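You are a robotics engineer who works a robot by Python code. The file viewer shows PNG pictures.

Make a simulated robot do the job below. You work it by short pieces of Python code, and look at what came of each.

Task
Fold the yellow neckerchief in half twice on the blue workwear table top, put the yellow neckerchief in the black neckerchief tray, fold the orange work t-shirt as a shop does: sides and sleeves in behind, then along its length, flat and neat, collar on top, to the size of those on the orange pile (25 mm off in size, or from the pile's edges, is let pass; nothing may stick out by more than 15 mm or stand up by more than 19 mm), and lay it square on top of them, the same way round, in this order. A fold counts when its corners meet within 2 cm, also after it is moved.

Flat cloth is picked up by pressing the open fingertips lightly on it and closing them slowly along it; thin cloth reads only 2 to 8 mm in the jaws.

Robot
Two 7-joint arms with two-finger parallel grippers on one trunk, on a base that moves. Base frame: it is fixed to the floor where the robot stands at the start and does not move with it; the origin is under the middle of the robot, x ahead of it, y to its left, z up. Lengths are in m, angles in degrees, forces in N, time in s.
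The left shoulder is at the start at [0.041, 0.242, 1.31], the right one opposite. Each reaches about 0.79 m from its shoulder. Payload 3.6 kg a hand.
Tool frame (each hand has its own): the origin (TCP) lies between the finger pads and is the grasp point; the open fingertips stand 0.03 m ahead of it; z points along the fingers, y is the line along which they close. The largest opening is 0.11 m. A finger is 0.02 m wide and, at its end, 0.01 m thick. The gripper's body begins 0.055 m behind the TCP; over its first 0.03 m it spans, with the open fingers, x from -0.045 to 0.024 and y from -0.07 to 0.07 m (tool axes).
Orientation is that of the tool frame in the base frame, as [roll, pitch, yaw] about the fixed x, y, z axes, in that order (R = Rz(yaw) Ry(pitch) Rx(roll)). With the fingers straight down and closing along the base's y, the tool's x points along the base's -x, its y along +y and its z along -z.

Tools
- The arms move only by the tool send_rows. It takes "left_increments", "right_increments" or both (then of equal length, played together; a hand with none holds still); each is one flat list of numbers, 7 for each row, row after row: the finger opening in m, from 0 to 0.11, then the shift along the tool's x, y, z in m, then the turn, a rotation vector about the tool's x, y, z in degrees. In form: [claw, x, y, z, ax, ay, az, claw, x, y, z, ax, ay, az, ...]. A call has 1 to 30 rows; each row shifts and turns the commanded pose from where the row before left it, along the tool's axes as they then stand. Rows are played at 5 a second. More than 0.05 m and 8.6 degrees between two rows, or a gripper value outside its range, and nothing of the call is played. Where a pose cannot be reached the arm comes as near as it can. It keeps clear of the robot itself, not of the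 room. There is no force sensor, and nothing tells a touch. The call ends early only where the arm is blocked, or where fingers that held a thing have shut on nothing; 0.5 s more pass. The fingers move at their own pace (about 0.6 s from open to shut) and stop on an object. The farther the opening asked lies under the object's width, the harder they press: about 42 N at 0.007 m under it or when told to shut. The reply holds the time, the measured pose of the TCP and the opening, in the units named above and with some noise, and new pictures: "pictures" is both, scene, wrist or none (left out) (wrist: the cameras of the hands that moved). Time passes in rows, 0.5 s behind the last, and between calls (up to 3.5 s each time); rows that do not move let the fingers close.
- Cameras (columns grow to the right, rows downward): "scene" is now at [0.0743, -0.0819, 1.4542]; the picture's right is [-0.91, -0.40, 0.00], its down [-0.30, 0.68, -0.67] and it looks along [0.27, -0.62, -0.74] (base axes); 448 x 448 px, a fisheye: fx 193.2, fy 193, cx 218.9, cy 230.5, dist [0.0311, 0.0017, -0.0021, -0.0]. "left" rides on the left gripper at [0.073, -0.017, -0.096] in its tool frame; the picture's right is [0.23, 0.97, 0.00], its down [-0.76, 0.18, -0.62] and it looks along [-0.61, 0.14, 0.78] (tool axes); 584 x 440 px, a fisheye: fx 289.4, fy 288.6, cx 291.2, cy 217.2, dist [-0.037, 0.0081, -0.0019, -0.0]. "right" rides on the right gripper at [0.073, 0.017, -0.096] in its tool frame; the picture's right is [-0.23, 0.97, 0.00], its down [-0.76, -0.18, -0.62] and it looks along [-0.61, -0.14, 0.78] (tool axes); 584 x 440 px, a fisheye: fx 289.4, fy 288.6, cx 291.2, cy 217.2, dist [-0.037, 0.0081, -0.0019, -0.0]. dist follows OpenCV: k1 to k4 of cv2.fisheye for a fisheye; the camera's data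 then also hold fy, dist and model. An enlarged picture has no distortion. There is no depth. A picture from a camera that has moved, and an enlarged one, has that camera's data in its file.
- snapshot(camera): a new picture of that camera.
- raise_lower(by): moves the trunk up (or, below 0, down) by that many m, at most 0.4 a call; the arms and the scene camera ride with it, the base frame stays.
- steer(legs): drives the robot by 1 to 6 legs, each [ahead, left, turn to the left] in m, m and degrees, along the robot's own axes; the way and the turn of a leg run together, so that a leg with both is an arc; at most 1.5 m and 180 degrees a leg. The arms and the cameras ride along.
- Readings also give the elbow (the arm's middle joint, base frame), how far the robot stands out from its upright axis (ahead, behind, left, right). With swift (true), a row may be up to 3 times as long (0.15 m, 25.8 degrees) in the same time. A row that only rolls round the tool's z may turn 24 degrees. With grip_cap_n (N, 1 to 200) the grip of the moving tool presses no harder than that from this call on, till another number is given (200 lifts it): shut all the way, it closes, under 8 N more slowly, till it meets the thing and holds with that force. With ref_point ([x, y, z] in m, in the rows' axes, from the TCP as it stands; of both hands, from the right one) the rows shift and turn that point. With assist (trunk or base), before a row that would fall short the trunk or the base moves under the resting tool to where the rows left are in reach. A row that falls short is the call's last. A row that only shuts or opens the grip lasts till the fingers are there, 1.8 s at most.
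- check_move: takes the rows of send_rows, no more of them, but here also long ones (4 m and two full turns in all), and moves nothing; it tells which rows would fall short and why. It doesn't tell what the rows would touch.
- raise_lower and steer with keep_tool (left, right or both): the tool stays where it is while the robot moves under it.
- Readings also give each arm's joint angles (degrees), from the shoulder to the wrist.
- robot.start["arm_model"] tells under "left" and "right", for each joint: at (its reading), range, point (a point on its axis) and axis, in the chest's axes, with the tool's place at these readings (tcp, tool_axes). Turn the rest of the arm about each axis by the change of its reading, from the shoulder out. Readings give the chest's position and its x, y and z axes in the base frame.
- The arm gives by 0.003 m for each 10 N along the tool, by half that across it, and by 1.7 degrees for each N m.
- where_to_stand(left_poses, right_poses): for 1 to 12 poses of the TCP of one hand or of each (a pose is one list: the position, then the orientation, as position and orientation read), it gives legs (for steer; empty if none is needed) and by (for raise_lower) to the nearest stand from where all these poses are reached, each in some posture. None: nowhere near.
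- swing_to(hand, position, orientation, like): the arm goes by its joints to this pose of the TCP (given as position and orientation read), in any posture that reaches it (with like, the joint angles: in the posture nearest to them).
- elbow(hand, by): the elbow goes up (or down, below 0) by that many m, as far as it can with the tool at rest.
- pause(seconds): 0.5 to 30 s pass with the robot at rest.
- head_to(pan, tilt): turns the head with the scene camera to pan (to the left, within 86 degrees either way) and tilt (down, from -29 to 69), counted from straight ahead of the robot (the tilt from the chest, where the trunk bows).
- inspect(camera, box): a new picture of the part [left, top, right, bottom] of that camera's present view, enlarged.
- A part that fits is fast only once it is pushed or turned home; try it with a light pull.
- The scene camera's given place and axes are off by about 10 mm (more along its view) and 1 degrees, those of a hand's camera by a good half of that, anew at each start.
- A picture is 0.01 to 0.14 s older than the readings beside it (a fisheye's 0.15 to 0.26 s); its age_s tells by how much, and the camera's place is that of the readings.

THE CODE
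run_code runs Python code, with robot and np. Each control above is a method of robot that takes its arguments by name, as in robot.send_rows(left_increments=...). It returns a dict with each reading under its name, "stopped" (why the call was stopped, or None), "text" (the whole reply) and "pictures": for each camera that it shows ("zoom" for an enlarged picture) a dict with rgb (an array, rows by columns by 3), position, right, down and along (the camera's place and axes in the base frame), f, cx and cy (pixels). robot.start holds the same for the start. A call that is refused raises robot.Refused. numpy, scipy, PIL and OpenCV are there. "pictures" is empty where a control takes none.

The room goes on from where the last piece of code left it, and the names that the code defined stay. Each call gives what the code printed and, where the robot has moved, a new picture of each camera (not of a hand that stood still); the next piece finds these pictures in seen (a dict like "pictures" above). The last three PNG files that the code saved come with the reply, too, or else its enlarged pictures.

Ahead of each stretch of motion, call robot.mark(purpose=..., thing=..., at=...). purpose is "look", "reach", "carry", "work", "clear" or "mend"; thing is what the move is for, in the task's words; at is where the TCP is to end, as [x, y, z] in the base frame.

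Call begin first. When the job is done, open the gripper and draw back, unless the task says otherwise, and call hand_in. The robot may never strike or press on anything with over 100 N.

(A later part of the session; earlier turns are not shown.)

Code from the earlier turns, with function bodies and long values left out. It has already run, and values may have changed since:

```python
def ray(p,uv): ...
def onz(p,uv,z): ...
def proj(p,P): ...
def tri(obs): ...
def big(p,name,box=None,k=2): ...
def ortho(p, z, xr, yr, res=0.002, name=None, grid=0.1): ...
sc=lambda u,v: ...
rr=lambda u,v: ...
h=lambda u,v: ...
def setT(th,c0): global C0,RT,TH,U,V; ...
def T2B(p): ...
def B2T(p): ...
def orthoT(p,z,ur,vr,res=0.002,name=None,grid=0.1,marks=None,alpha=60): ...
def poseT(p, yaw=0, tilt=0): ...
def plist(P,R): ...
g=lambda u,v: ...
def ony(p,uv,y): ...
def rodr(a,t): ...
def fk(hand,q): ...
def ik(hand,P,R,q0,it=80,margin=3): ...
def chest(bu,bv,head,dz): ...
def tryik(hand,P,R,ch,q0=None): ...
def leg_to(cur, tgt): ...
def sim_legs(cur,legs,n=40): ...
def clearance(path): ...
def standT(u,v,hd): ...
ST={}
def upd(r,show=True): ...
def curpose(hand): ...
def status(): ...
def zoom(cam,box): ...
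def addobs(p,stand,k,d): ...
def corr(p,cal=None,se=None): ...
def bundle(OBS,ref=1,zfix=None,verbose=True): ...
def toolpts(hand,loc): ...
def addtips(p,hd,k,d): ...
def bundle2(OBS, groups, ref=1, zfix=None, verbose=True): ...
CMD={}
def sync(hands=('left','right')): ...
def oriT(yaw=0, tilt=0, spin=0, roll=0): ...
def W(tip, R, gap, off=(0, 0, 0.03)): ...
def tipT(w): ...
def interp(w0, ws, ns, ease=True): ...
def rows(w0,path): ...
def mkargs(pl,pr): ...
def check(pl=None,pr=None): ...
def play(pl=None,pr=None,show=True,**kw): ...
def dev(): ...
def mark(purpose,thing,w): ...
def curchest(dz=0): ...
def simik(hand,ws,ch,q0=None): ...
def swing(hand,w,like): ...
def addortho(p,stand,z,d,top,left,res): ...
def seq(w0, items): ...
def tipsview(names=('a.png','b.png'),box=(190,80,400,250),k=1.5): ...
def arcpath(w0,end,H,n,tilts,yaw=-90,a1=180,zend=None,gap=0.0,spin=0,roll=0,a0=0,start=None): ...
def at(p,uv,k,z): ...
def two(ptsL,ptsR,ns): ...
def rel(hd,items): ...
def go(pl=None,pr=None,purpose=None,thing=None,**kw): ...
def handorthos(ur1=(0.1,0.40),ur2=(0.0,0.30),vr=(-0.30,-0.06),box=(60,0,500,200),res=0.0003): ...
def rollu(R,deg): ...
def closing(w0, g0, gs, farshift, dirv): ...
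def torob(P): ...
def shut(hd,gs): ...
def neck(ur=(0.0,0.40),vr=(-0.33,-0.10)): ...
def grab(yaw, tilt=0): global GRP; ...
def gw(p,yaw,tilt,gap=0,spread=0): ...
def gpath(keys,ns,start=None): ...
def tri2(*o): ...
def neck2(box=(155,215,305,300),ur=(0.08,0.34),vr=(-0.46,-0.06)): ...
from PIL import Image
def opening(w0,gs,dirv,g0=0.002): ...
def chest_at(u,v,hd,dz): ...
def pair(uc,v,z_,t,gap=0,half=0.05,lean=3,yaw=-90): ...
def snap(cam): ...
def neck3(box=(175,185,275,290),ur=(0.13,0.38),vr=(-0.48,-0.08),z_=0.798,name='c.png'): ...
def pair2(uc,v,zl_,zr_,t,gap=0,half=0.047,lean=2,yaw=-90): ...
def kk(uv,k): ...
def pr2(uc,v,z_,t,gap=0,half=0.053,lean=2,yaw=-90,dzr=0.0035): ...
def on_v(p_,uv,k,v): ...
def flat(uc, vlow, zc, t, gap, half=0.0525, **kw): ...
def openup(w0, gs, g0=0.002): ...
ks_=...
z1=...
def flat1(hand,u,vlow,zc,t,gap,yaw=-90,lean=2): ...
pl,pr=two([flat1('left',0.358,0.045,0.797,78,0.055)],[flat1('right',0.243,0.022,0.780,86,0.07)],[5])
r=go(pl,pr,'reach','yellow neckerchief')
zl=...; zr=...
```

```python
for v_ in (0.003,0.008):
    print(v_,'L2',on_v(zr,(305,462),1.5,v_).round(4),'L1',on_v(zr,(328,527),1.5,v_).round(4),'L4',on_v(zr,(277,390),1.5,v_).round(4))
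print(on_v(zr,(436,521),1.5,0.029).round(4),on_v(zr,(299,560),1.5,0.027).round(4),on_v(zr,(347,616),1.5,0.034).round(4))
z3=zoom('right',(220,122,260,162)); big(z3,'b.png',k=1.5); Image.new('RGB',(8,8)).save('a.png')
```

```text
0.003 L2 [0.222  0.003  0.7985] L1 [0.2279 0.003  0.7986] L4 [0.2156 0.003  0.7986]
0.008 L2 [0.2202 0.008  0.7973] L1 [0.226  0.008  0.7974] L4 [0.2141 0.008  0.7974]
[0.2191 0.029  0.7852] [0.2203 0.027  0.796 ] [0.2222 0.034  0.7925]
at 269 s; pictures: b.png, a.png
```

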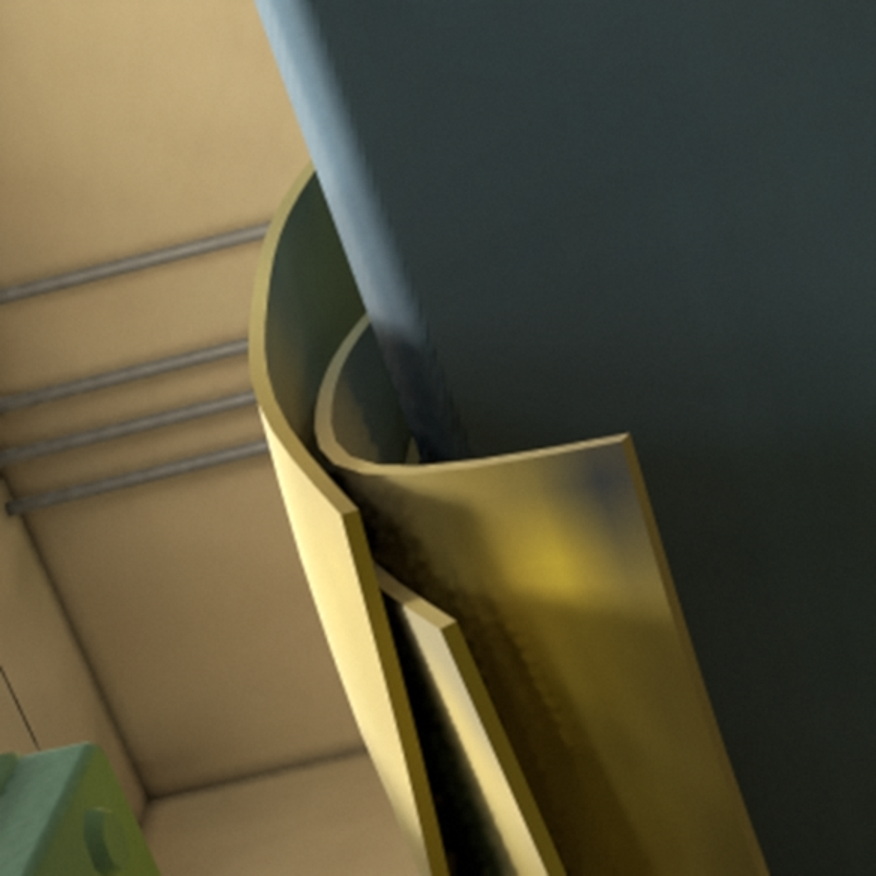

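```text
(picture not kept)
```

```python
L=[flat1('left',0.357,0.028,0.799,80,0.05),flat1('left',0.357,0.0275,0.800,80,0.03),flat1('left',0.357,0.0275,0.801,80,0.012),flat1('left',0.357,0.0275,0.801,80,0.0),flat1('left',0.357,0.0275,0.801,80,0.0)]
R_=[flat1('right',0.243,0.0105,0.795,88,0.04),flat1('right',0.243,0.011,0.800,88,0.022),flat1('right',0.243,0.0105,0.8005,88,0.012),flat1('right',0.243,0.0105,0.8005,88,0.0),flat1('right',0.243,0.0105,0.8005,88,0.0)]
pl,pr=two(L,R_,[4,3,2,2,1])
r=go(pl,pr,'reach','yellow neckerchief')
if r:
    zl=zoom('left',(210,70,380,240)); big(zl,'a.png',k=1.5); zr=zoom('right',(220,100,320,200)); big(zr,'b.png',k=1.5); z1=zoom('scene',(180,200,265,275)); big(z1,'c.png',k=2)
```

```text
NOTE ["left joints allow a turn about the tool's z of: [270.0, -170.0]", "right joints allow a turn about the tool's z of: [140.0, -280.0]"]
t 277.3 base T [0.2885 0.4957] -89.8 chest z 1.1901
left tcp [0.3583 0.0573 0.8058] tip [0.3574 0.0278 0.8005] z [-0.03 -0.98 -0.18] y [-0.   -0.18  0.98] gap 0.0024 q [  53   22 -112  101   -4 -113   60] elb [0.62 0.22 0.97]
right tcp [0.241  0.0395 0.8023] tip [0.2421 0.0096 0.8016] z [ 0.04 -1.   -0.02] y [-0.    0.02 -1.  ] gap 0.0031 q [  51   17 -111   90  -12 -113   64] elb [-0.01  0.22  0.96]
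 dev left [ 0.4  0.3 -0.5] [ 0.2 -0.1  0.3]
 dev right [-0.9 -0.9  1.1] [-0.6  0.1  0.2]
at 277 s; pictures: scene, right, left, a.png, b.png, c.png
```

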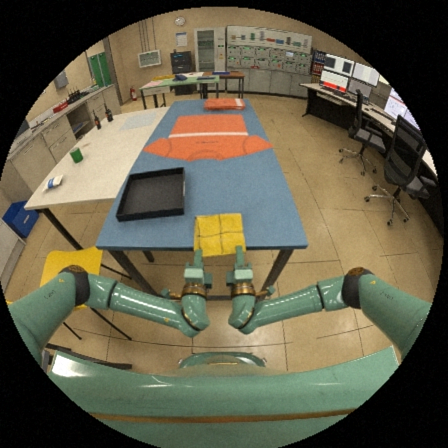

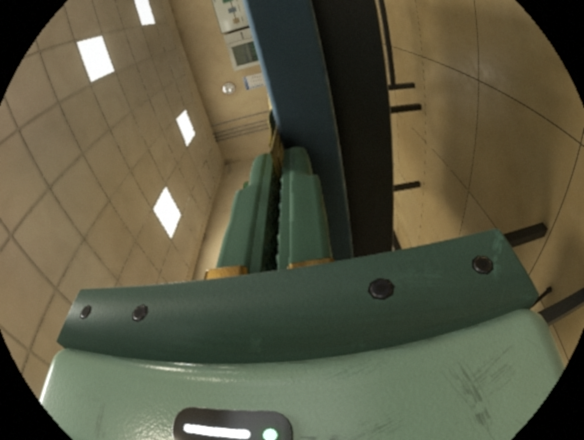

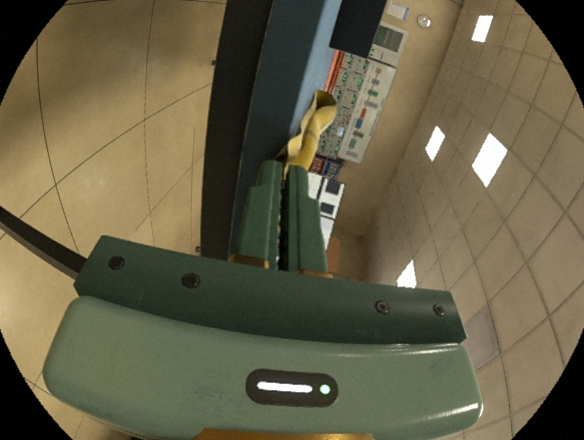

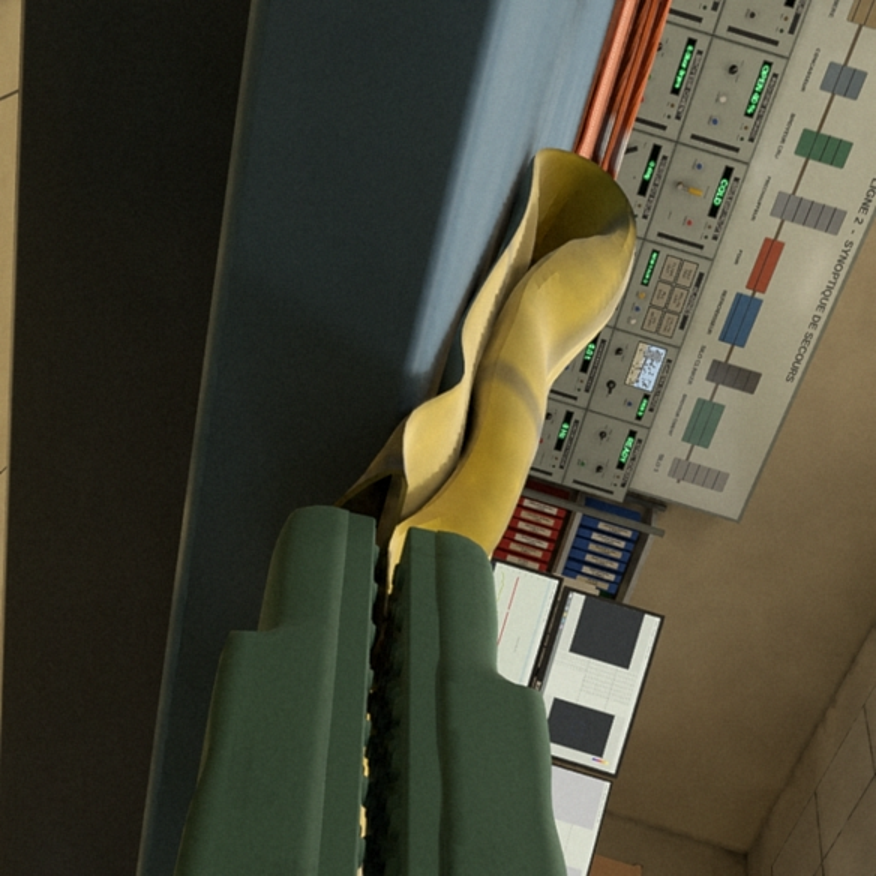

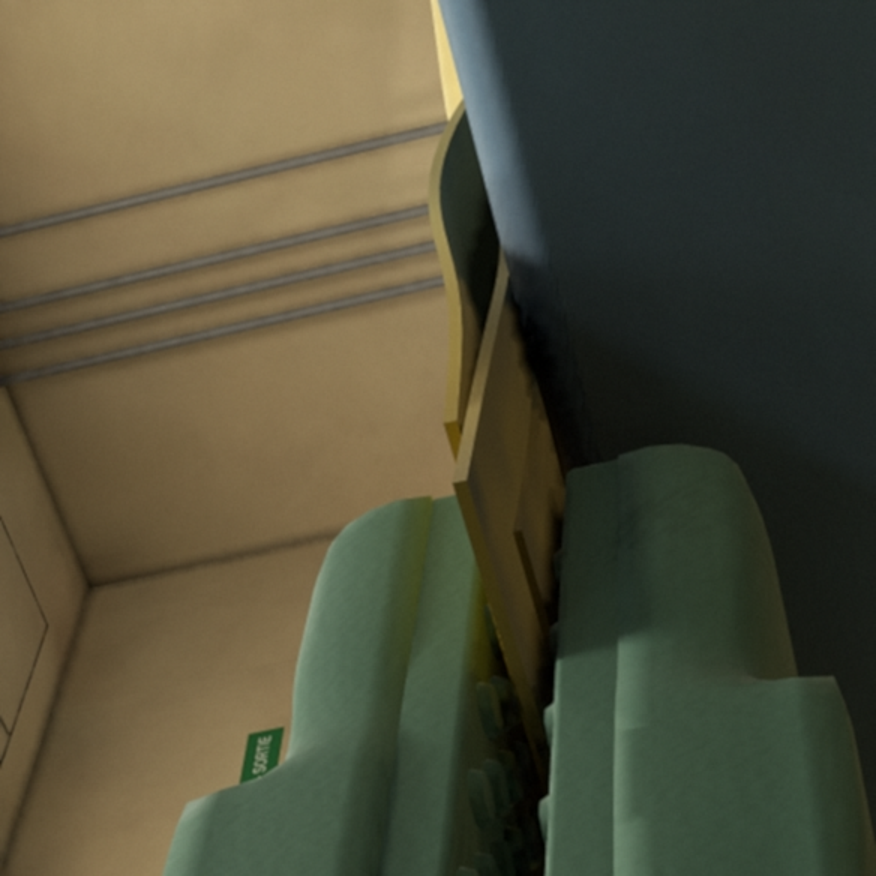

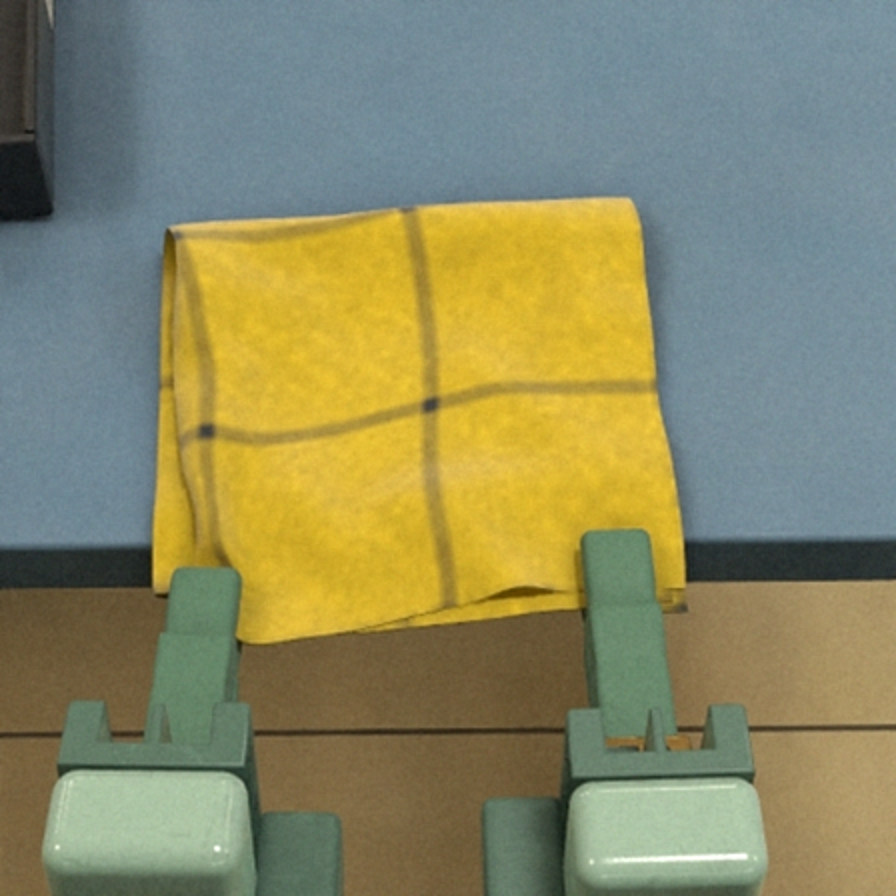

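```python
C2=tri2((zr,(454,484),1.5),(z1,(688,612),2)); C4=tri2((zr,(445,423),1.5),(z1,(686,588),2)); print(C2,C4)
for v_ in (0.015,0.02,0.025,0.03): print(v_,on_v(zr,(516,532),1.5,v_).round(4))
L=[flat1('left',0.358,0.024,0.815,74,0.0),flat1('left',0.362,0.004,0.832,62,0.0),flat1('left',0.368,0.002,0.815,60,0.0)]
pl=interp(CMD['left'],L,[2,3,3])
r=go(pl,None,'mend','yellow neckerchief')
if r:
    zl=zoom('left',(190,70,400,260)); big(zl,'a.png',k=1.5); z1=zoom('scene',(180,200,265,275)); big(z1,'c.png',k=2)
```

```text
(array([0.2174, 0.0339, 0.8004]), array([0.0017, 0.0017])) (array([0.2177, 0.0263, 0.8013]), array([0.0019, 0.0019]))
0.015 [0.232  0.015  0.8005]
0.02 [0.2294 0.02   0.7998]
0.025 [0.2268 0.025  0.7991]
0.03 [0.2243 0.03   0.7983]
NOTE ["left joints allow a turn about the tool's z of: [260.0, -210.0]"]
t 279.3 base T [0.2885 0.4957] -89.8 chest z 1.1905
left tcp [0.367  0.0298 0.8292] tip [0.3657 0.0039 0.8141] z [-0.04 -0.86 -0.5 ] y [-0.01 -0.5   0.86] gap 0.0024 q [  63   28 -105  112   19 -101   45] elb [0.65 0.2  1.01]
right tcp [0.2437 0.0398 0.8026] tip [0.245  0.0098 0.8018] z [ 0.04 -1.   -0.03] y [ 0.    0.03 -1.  ] gap 0.0031 q [  51   16 -112   90  -12 -113   64] elb [-0.01  0.22  0.96]
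 dev left [-2.3  1.9 -0.9] [ 0.3 -0.  -0.6]
 dev right [ 2.  -0.7  1.3] [-0.5 -0.1  0.5]
at 279 s; pictures: scene, left, a.png, c.png
```

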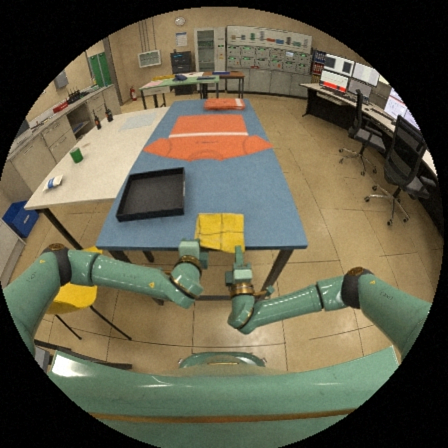

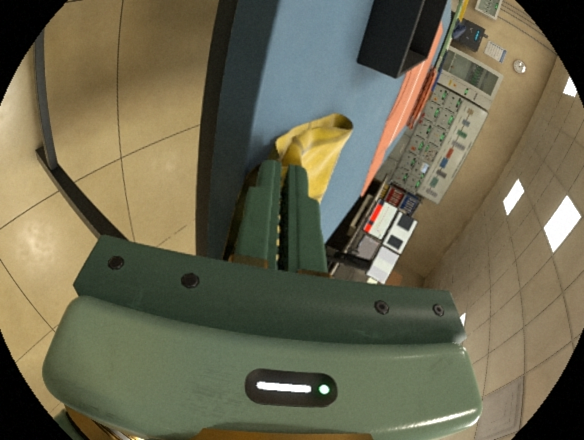

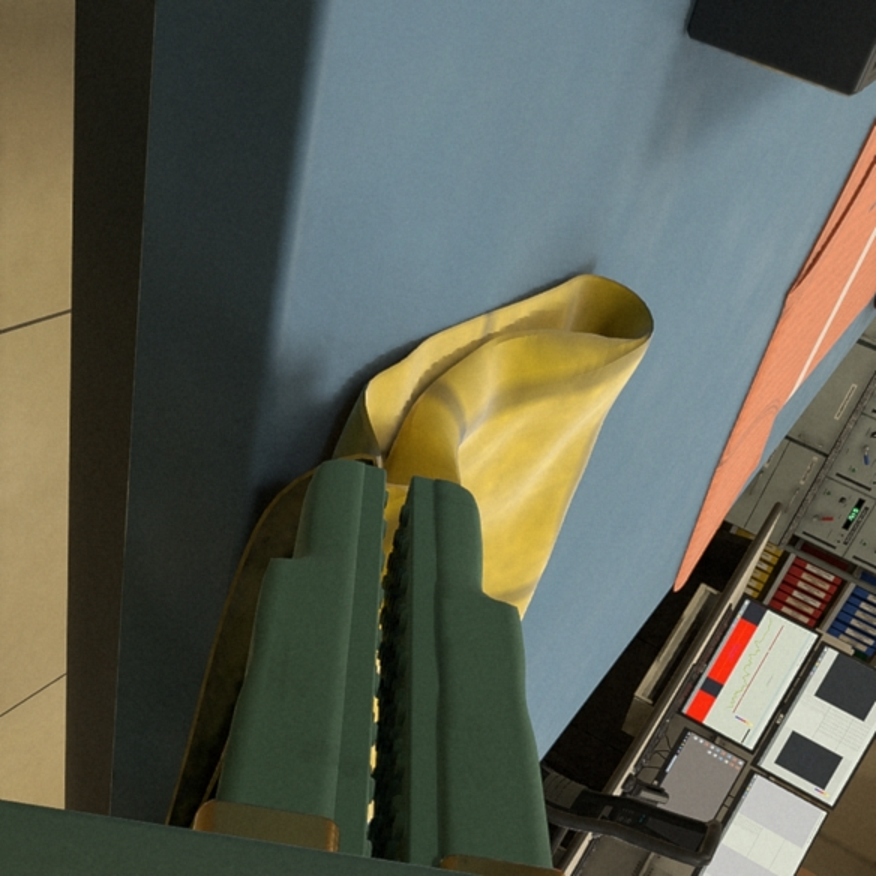

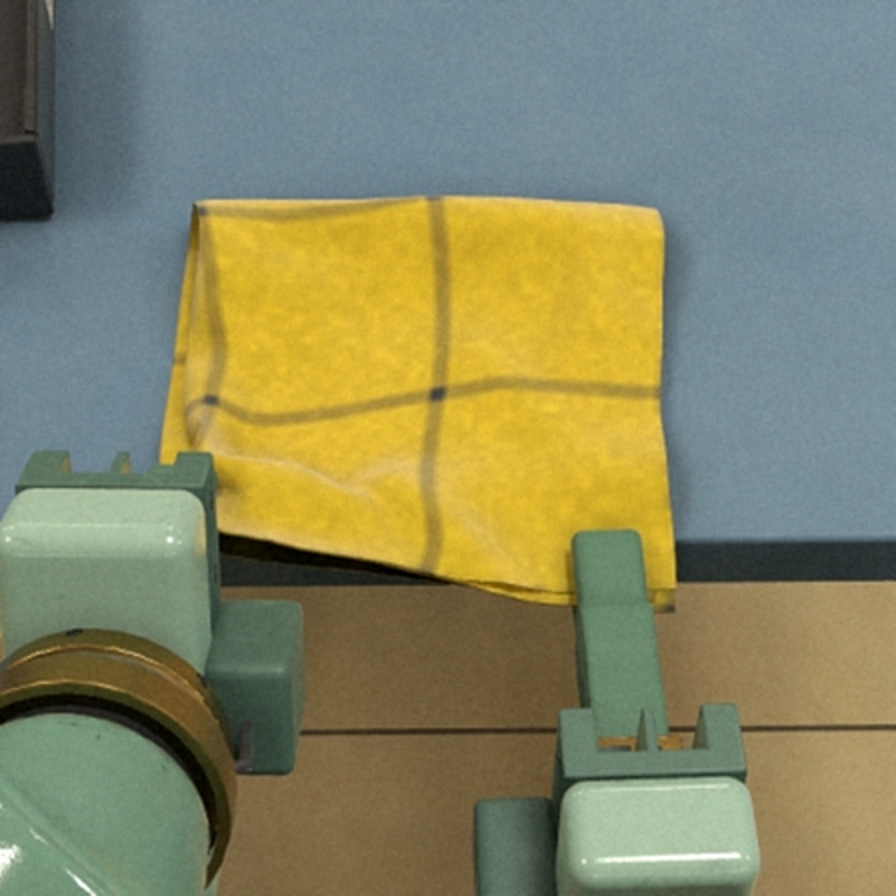

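```python
L=[flat1('left',0.358,0.014,0.812,70,0.0),flat1('left',0.356,0.029,0.802,80,0.0),flat1('left',0.356,0.029,0.802,80,0.014),flat1('left',0.354,0.034,0.797,82,0.05)]
pl=interp(CMD['left'],L,[2,3,1,3])
r=go(pl,None,'mend','yellow neckerchief')
if r:
    zl=zoom('left',(190,70,400,260)); big(zl,'a.png',k=1.5); z1=zoom('scene',(180,200,265,275)); big(z1,'c.png',k=2)
    zr=zoom('right',(245,115,305,175)); big(zr,'b.png',k=1.5)
```

```text
NOTE ["left joints allow a turn about the tool's z of: [280.0, -160.0]"]
t 281.4 base T [0.2885 0.4957] -89.8 chest z 1.1901
left tcp [0.3556 0.0602 0.8014] tip [0.3546 0.0305 0.7971] z [-0.03 -0.99 -0.14] y [ 0.   -0.14  0.99] gap 0.0503 q [  52   21 -112   99   -6 -114   61] elb [0.62 0.23 0.96]
right tcp [0.2414 0.0401 0.8024] tip [0.2426 0.0101 0.8017] z [ 0.04 -1.   -0.02] y [-0.    0.02 -1.  ] gap 0.0031 q [  51   17 -112   90  -12 -113   64] elb [-0.01  0.22  0.96]
 dev left [0.6 0.  0.1] [0.3 0.  0.1]
 dev right [-0.4 -0.4  1.2] [-0.6  0.1  0.3]
at 281 s; pictures: scene, left, a.png, c.png, b.png
```

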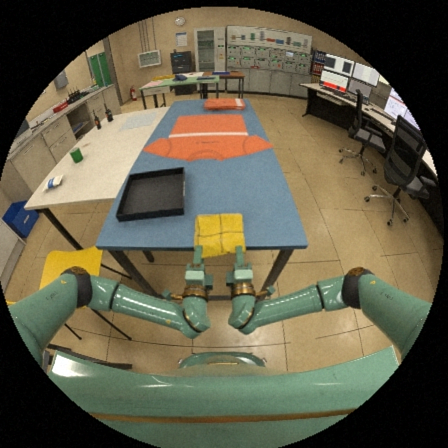

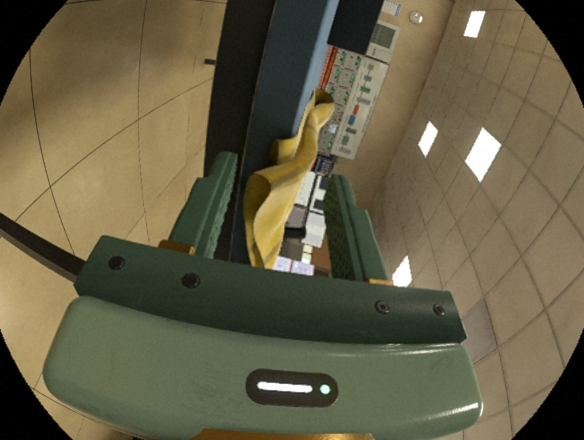

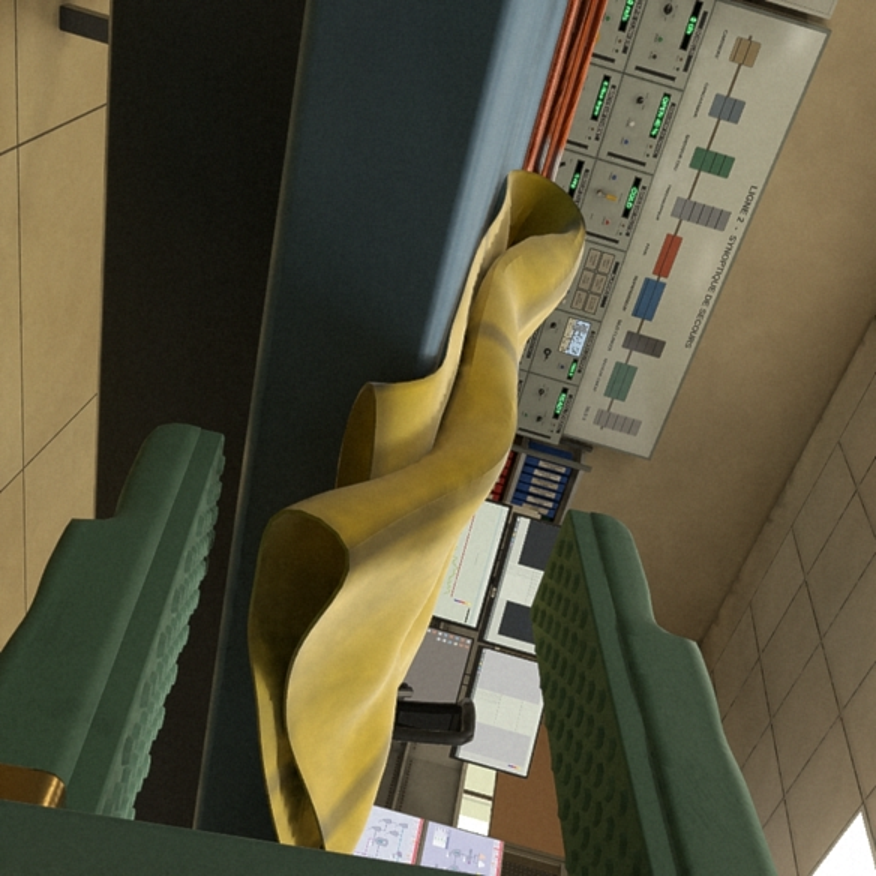

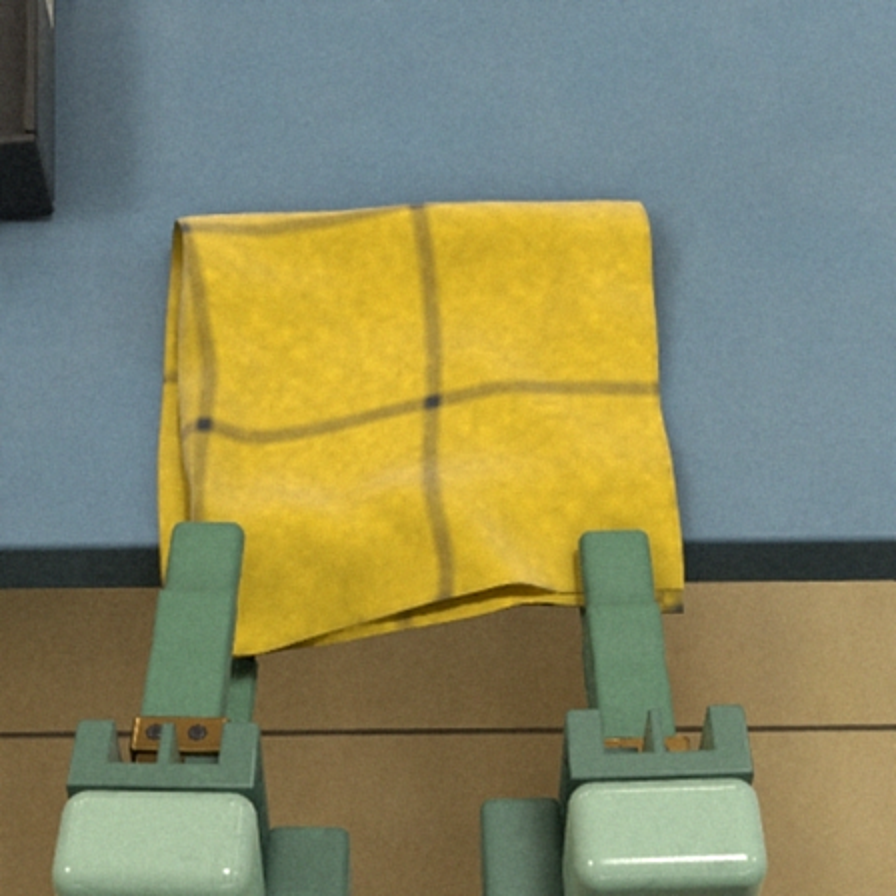

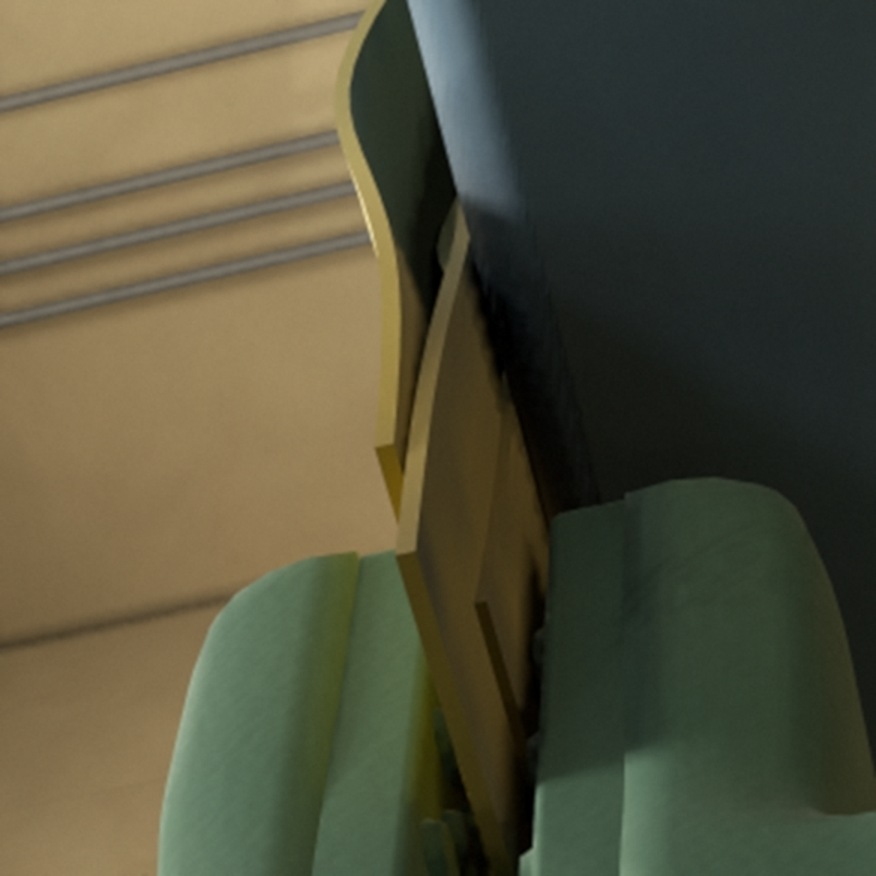

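```python
print('L2 at edge',on_v(zr,(468,240),1.5,0.006).round(4),'L1 at edge',on_v(zr,(503,378),1.5,0.006).round(4))
print('L2 corner',on_v(zr,(406,555),1.5,0.0335).round(4), 'L2 mid',on_v(zr,(432,390),1.5,0.02).round(4))
for v_ in (0.015,0.02,0.025,0.03): print(v_,on_v(zr,(482,602),1.5,v_).round(4))
print(tri2((zr,(400,555),1.5),(z1,(683,613),2)), tri2((zr,(380,447),1.5),(z1,(683,589),2)))
```

```text
L2 at edge [0.2221 0.006  0.7983] L1 at edge [0.228  0.006  0.7984]
L2 corner [0.221  0.0335 0.7998] L2 mid [0.2217 0.02   0.7994]
0.015 [0.2328 0.015  0.8005]
0.02 [0.2302 0.02   0.7997]
0.025 [0.2277 0.025  0.799 ]
0.03 [0.2251 0.03   0.7983]
(array([0.2189, 0.0343, 0.8003]), array([0.0016, 0.0016])) (array([0.2185, 0.0266, 0.8012]), array([0.0018, 0.0018]))
at 281 s; pictures: none, as the robot has not moved
```

```python
L=[flat1('left',0.354,0.0125,0.796,84,0.05),flat1('left',0.354,0.011,0.797,84,0.03),flat1('left',0.354,0.0105,0.7975,84,0.012),flat1('left',0.354,0.0105,0.7975,84,0.0),flat1('left',0.354,0.0105,0.7975,84,0.0)]
pl=interp(CMD['left'],L,[3,2,2,2,1])
r=go(pl,None,'reach','yellow neckerchief')
if r:
    z1=zoom('scene',(180,200,265,275)); big(z1,'c.png',k=2)
    ps=snap('scene'); orthoT([corr(ps)],0.0,(0.3,1.4),(-0.4,0.9),0.002,'a.png',grid=0.1)
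    z2=zoom('scene',(110,160,200,230)); orthoT([corr(z2)],0.835,(0.38,0.76),(-0.44,-0.06),0.0005,'b.png',grid=0.05)
```

```text
NOTE ["left joints allow a turn about the tool's z of: [270.0, -160.0]"]
t 289.2 base T [0.2885 0.4957] -89.8 chest z 1.1902
left tcp [0.3553 0.04   0.8028] tip [0.3543 0.0102 0.7999] z [-0.03 -0.99 -0.1 ] y [-0.  -0.1  1. ] gap 0.0029 q [  53   20 -112   95   -8 -112   62] elb [0.61 0.22 0.97]
right tcp [0.2412 0.0403 0.8024] tip [0.2425 0.0104 0.8017] z [ 0.04 -1.   -0.02] y [-0.    0.02 -1.  ] gap 0.0031 q [  51   17 -112   90  -12 -113   64] elb [-0.01  0.22  0.96]
 dev left [ 0.3 -0.3  2.4] [-0.5 -0.3  0.2]
 dev right [-0.5 -0.1  1.2] [-0.6  0.1  0.3]
at 289 s; pictures: scene, left, c.png, a.png, b.png
```

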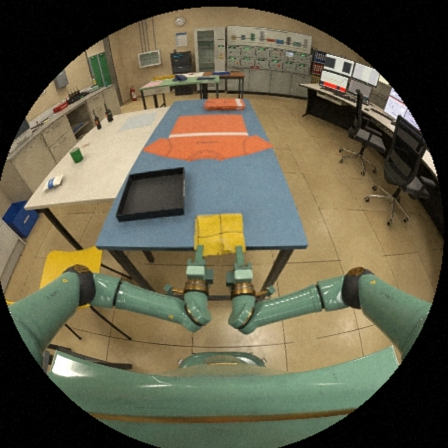

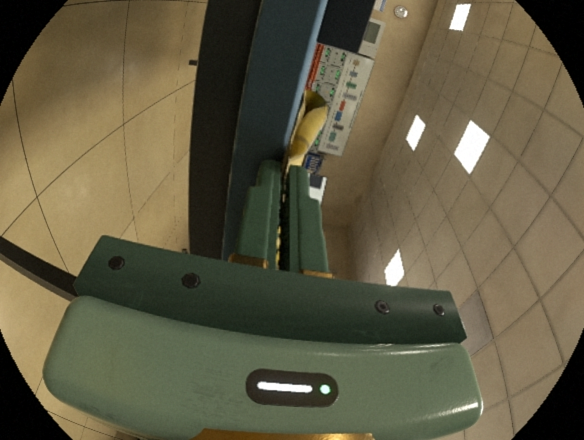

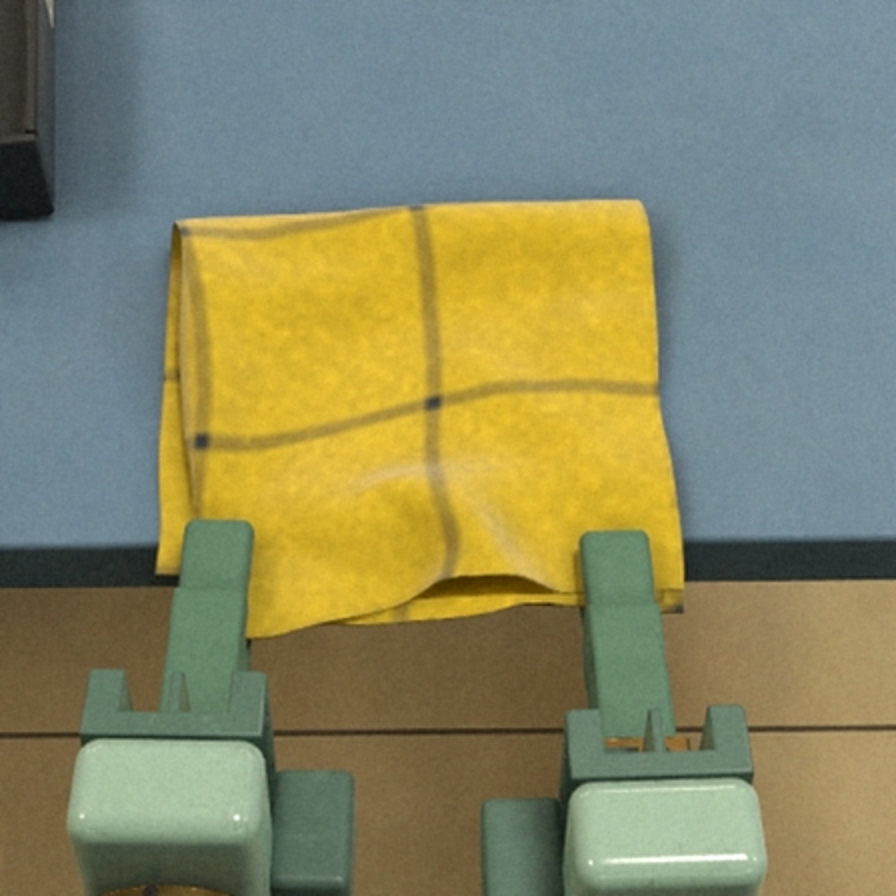

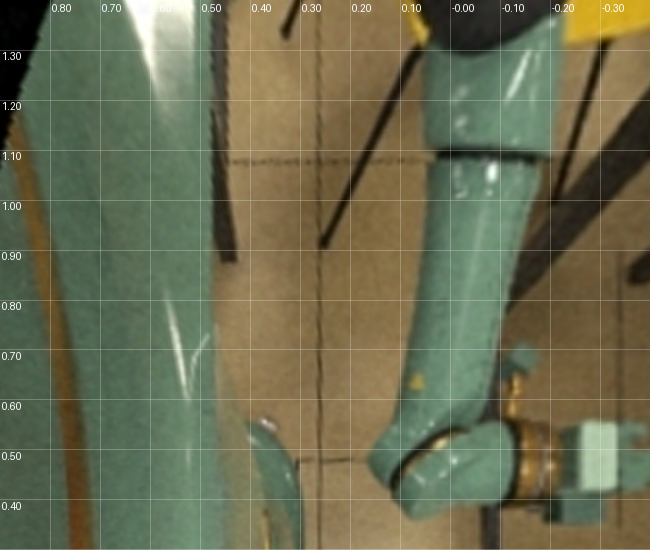

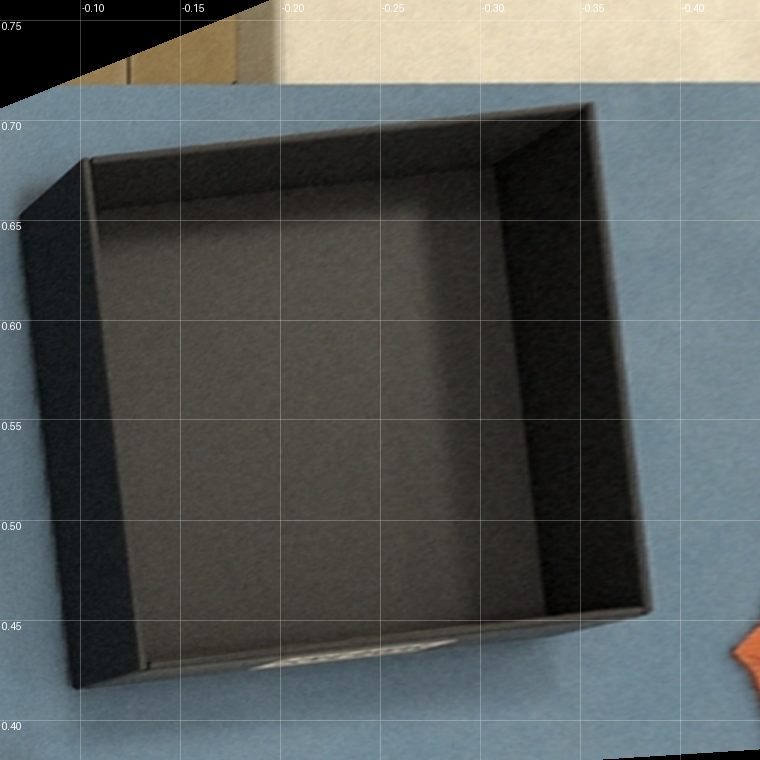

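```python
m_=grab(-90,86); print(m_)
pl,pr=gpath([([m_[0],0.014,0.815],-90,84),([m_[0],0.012,0.88],-90,68),([m_[0],0.01,0.96],-90,42),([0.2885,0.0,1.005],-90,22)],[2,3,5,5])
r=go(pl,pr,'carry','yellow neckerchief')
if r and not r['stopped']:
    z1=zoom('scene',(170,150,280,270)); big(z1,'c.png',k=2)
    zl,zr=tipsview(box=(190,20,420,230))
```

```text
[0.2985 0.0105 0.799 ]
NOTE ["left joints allow a turn about the tool's z of: [220.0, -140.0]", "right joints allow a turn about the tool's z of: [140.0, -220.0]"]
t 292.7 base T [0.2885 0.4957] -89.8 chest z 1.1893
left tcp [0.3457 0.0108 1.0317] tip [0.3446 0.0005 1.0035] z [-0.04 -0.34 -0.94] y [ 0.   -0.94  0.34] gap 0.0029 q [  84   22  -69  110  109 -130   36] elb [0.62 0.13 1.12]
right tcp [0.2316 0.0103 1.0323] tip [ 0.2325 -0.002   1.0049] z [ 0.03 -0.41 -0.91] y [-0.    0.91 -0.41] gap 0.0031 q [  77   20  -63  113  107 -140   40] elb [-0.04  0.14  1.09]
 dev left [ 0.6 -0.8 -0.8] [-0.1  0.1  0.2]
 dev right [-0.5 -0.7 -0.7] [-0.2  0.2 -0. ]
at 293 s; pictures: scene, right, left, c.png, a.png, b.png
```

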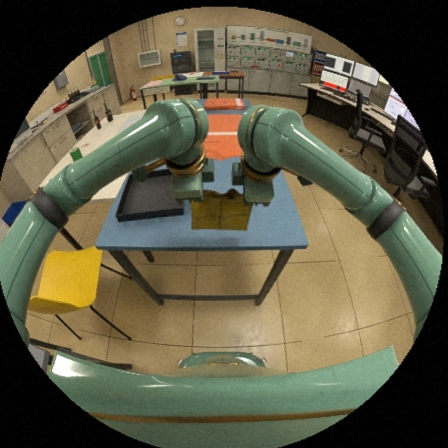

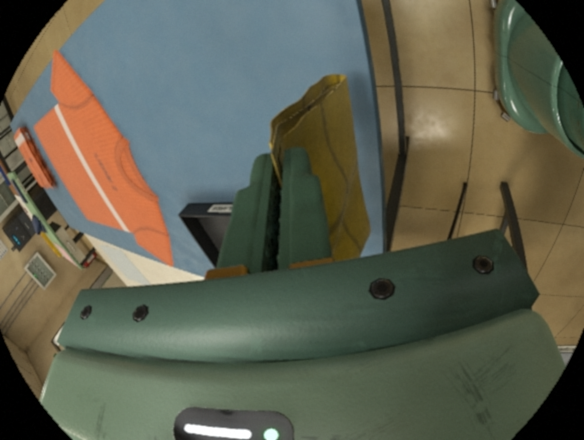

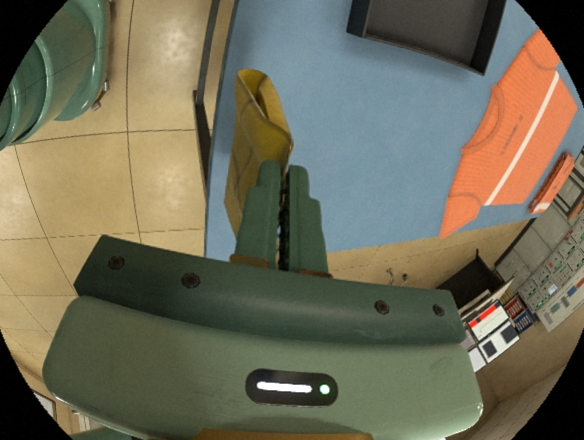

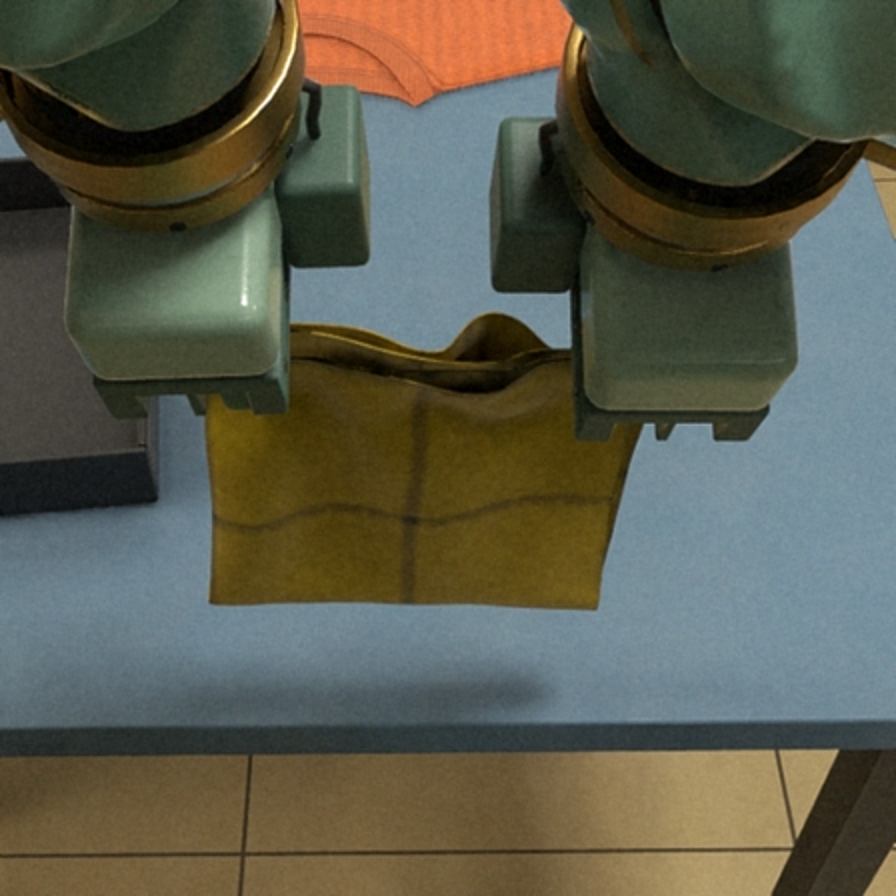

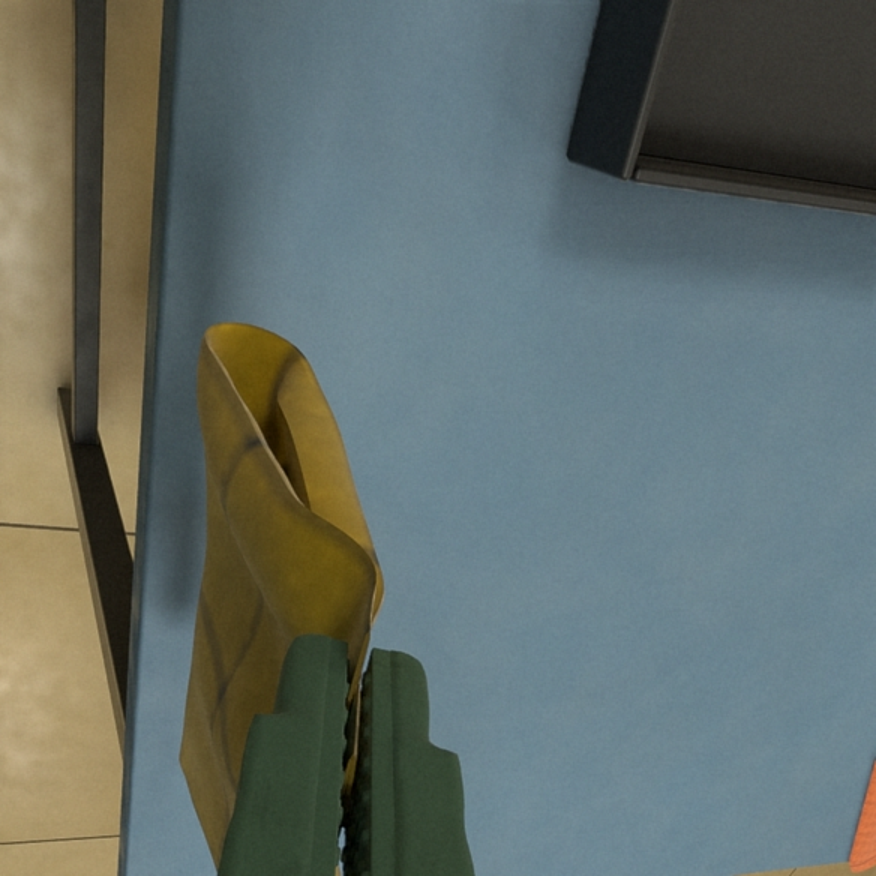

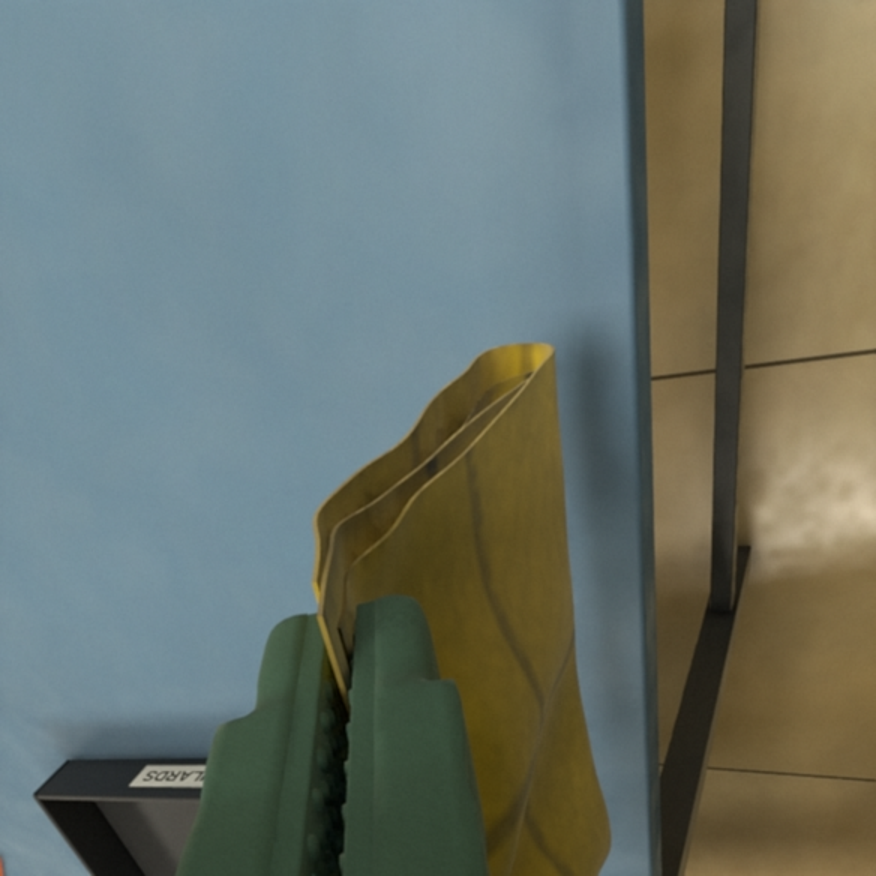

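```python
Bt=tri2((zr,(548,346),1.5),(z1,(599,609),2)); Bl=tri2((zl,(215,325),1.5),(z1,(210,602),2)); print(Bt,Bl)
if min(Bt[0][2],Bl[0][2])>0.85:
    l1=leg_to(ST['robot x, y, heading'],standT(0.511,0.28,-83.8)); print(l1)
    robot.mark(purpose='carry',thing='yellow neckerchief',at=[float(x) for x in T2B((0.565,-0.21,1.03))])
    r=robot.steer(legs=[[float(x) for x in l1]]); upd(r); sync()
    z1=zoom('scene',(150,150,300,300)); big(z1,'c.png',k=2); orthoT([corr(z1)],0.835,(0.38,0.76),(-0.44,-0.06),0.0005,'b.png',grid=0.05)
```

```text
(array([ 0.218 , -0.0012,  0.8756]), array([0.0018, 0.0018])) (array([0.3747, 0.0049, 0.8869]), array([0.0003, 0.0003]))
[0.22784273945372707, 0.2101792245230019, 6.000000000000014]
t 296.8 base T [0.5123 0.2801] -83.6 chest z 1.1895
left tcp [ 0.6215 -0.1975  1.031 ] tip [ 0.6216 -0.2077  1.0028] z [ 0.   -0.34 -0.94] y [ 0.1  -0.94  0.34] gap 0.0029 q [  84   22  -69  110  109 -130   35] elb [ 0.88 -0.05  1.12]
right tcp [ 0.5077 -0.2099  1.0322] tip [ 0.5099 -0.2219  1.0048] z [ 0.07 -0.4  -0.91] y [-0.1   0.91 -0.41] gap 0.0031 q [  77   20  -63  113  107 -140   40] elb [ 0.23 -0.11  1.09]
at 297 s; pictures: scene, right, left, c.png, b.png
```

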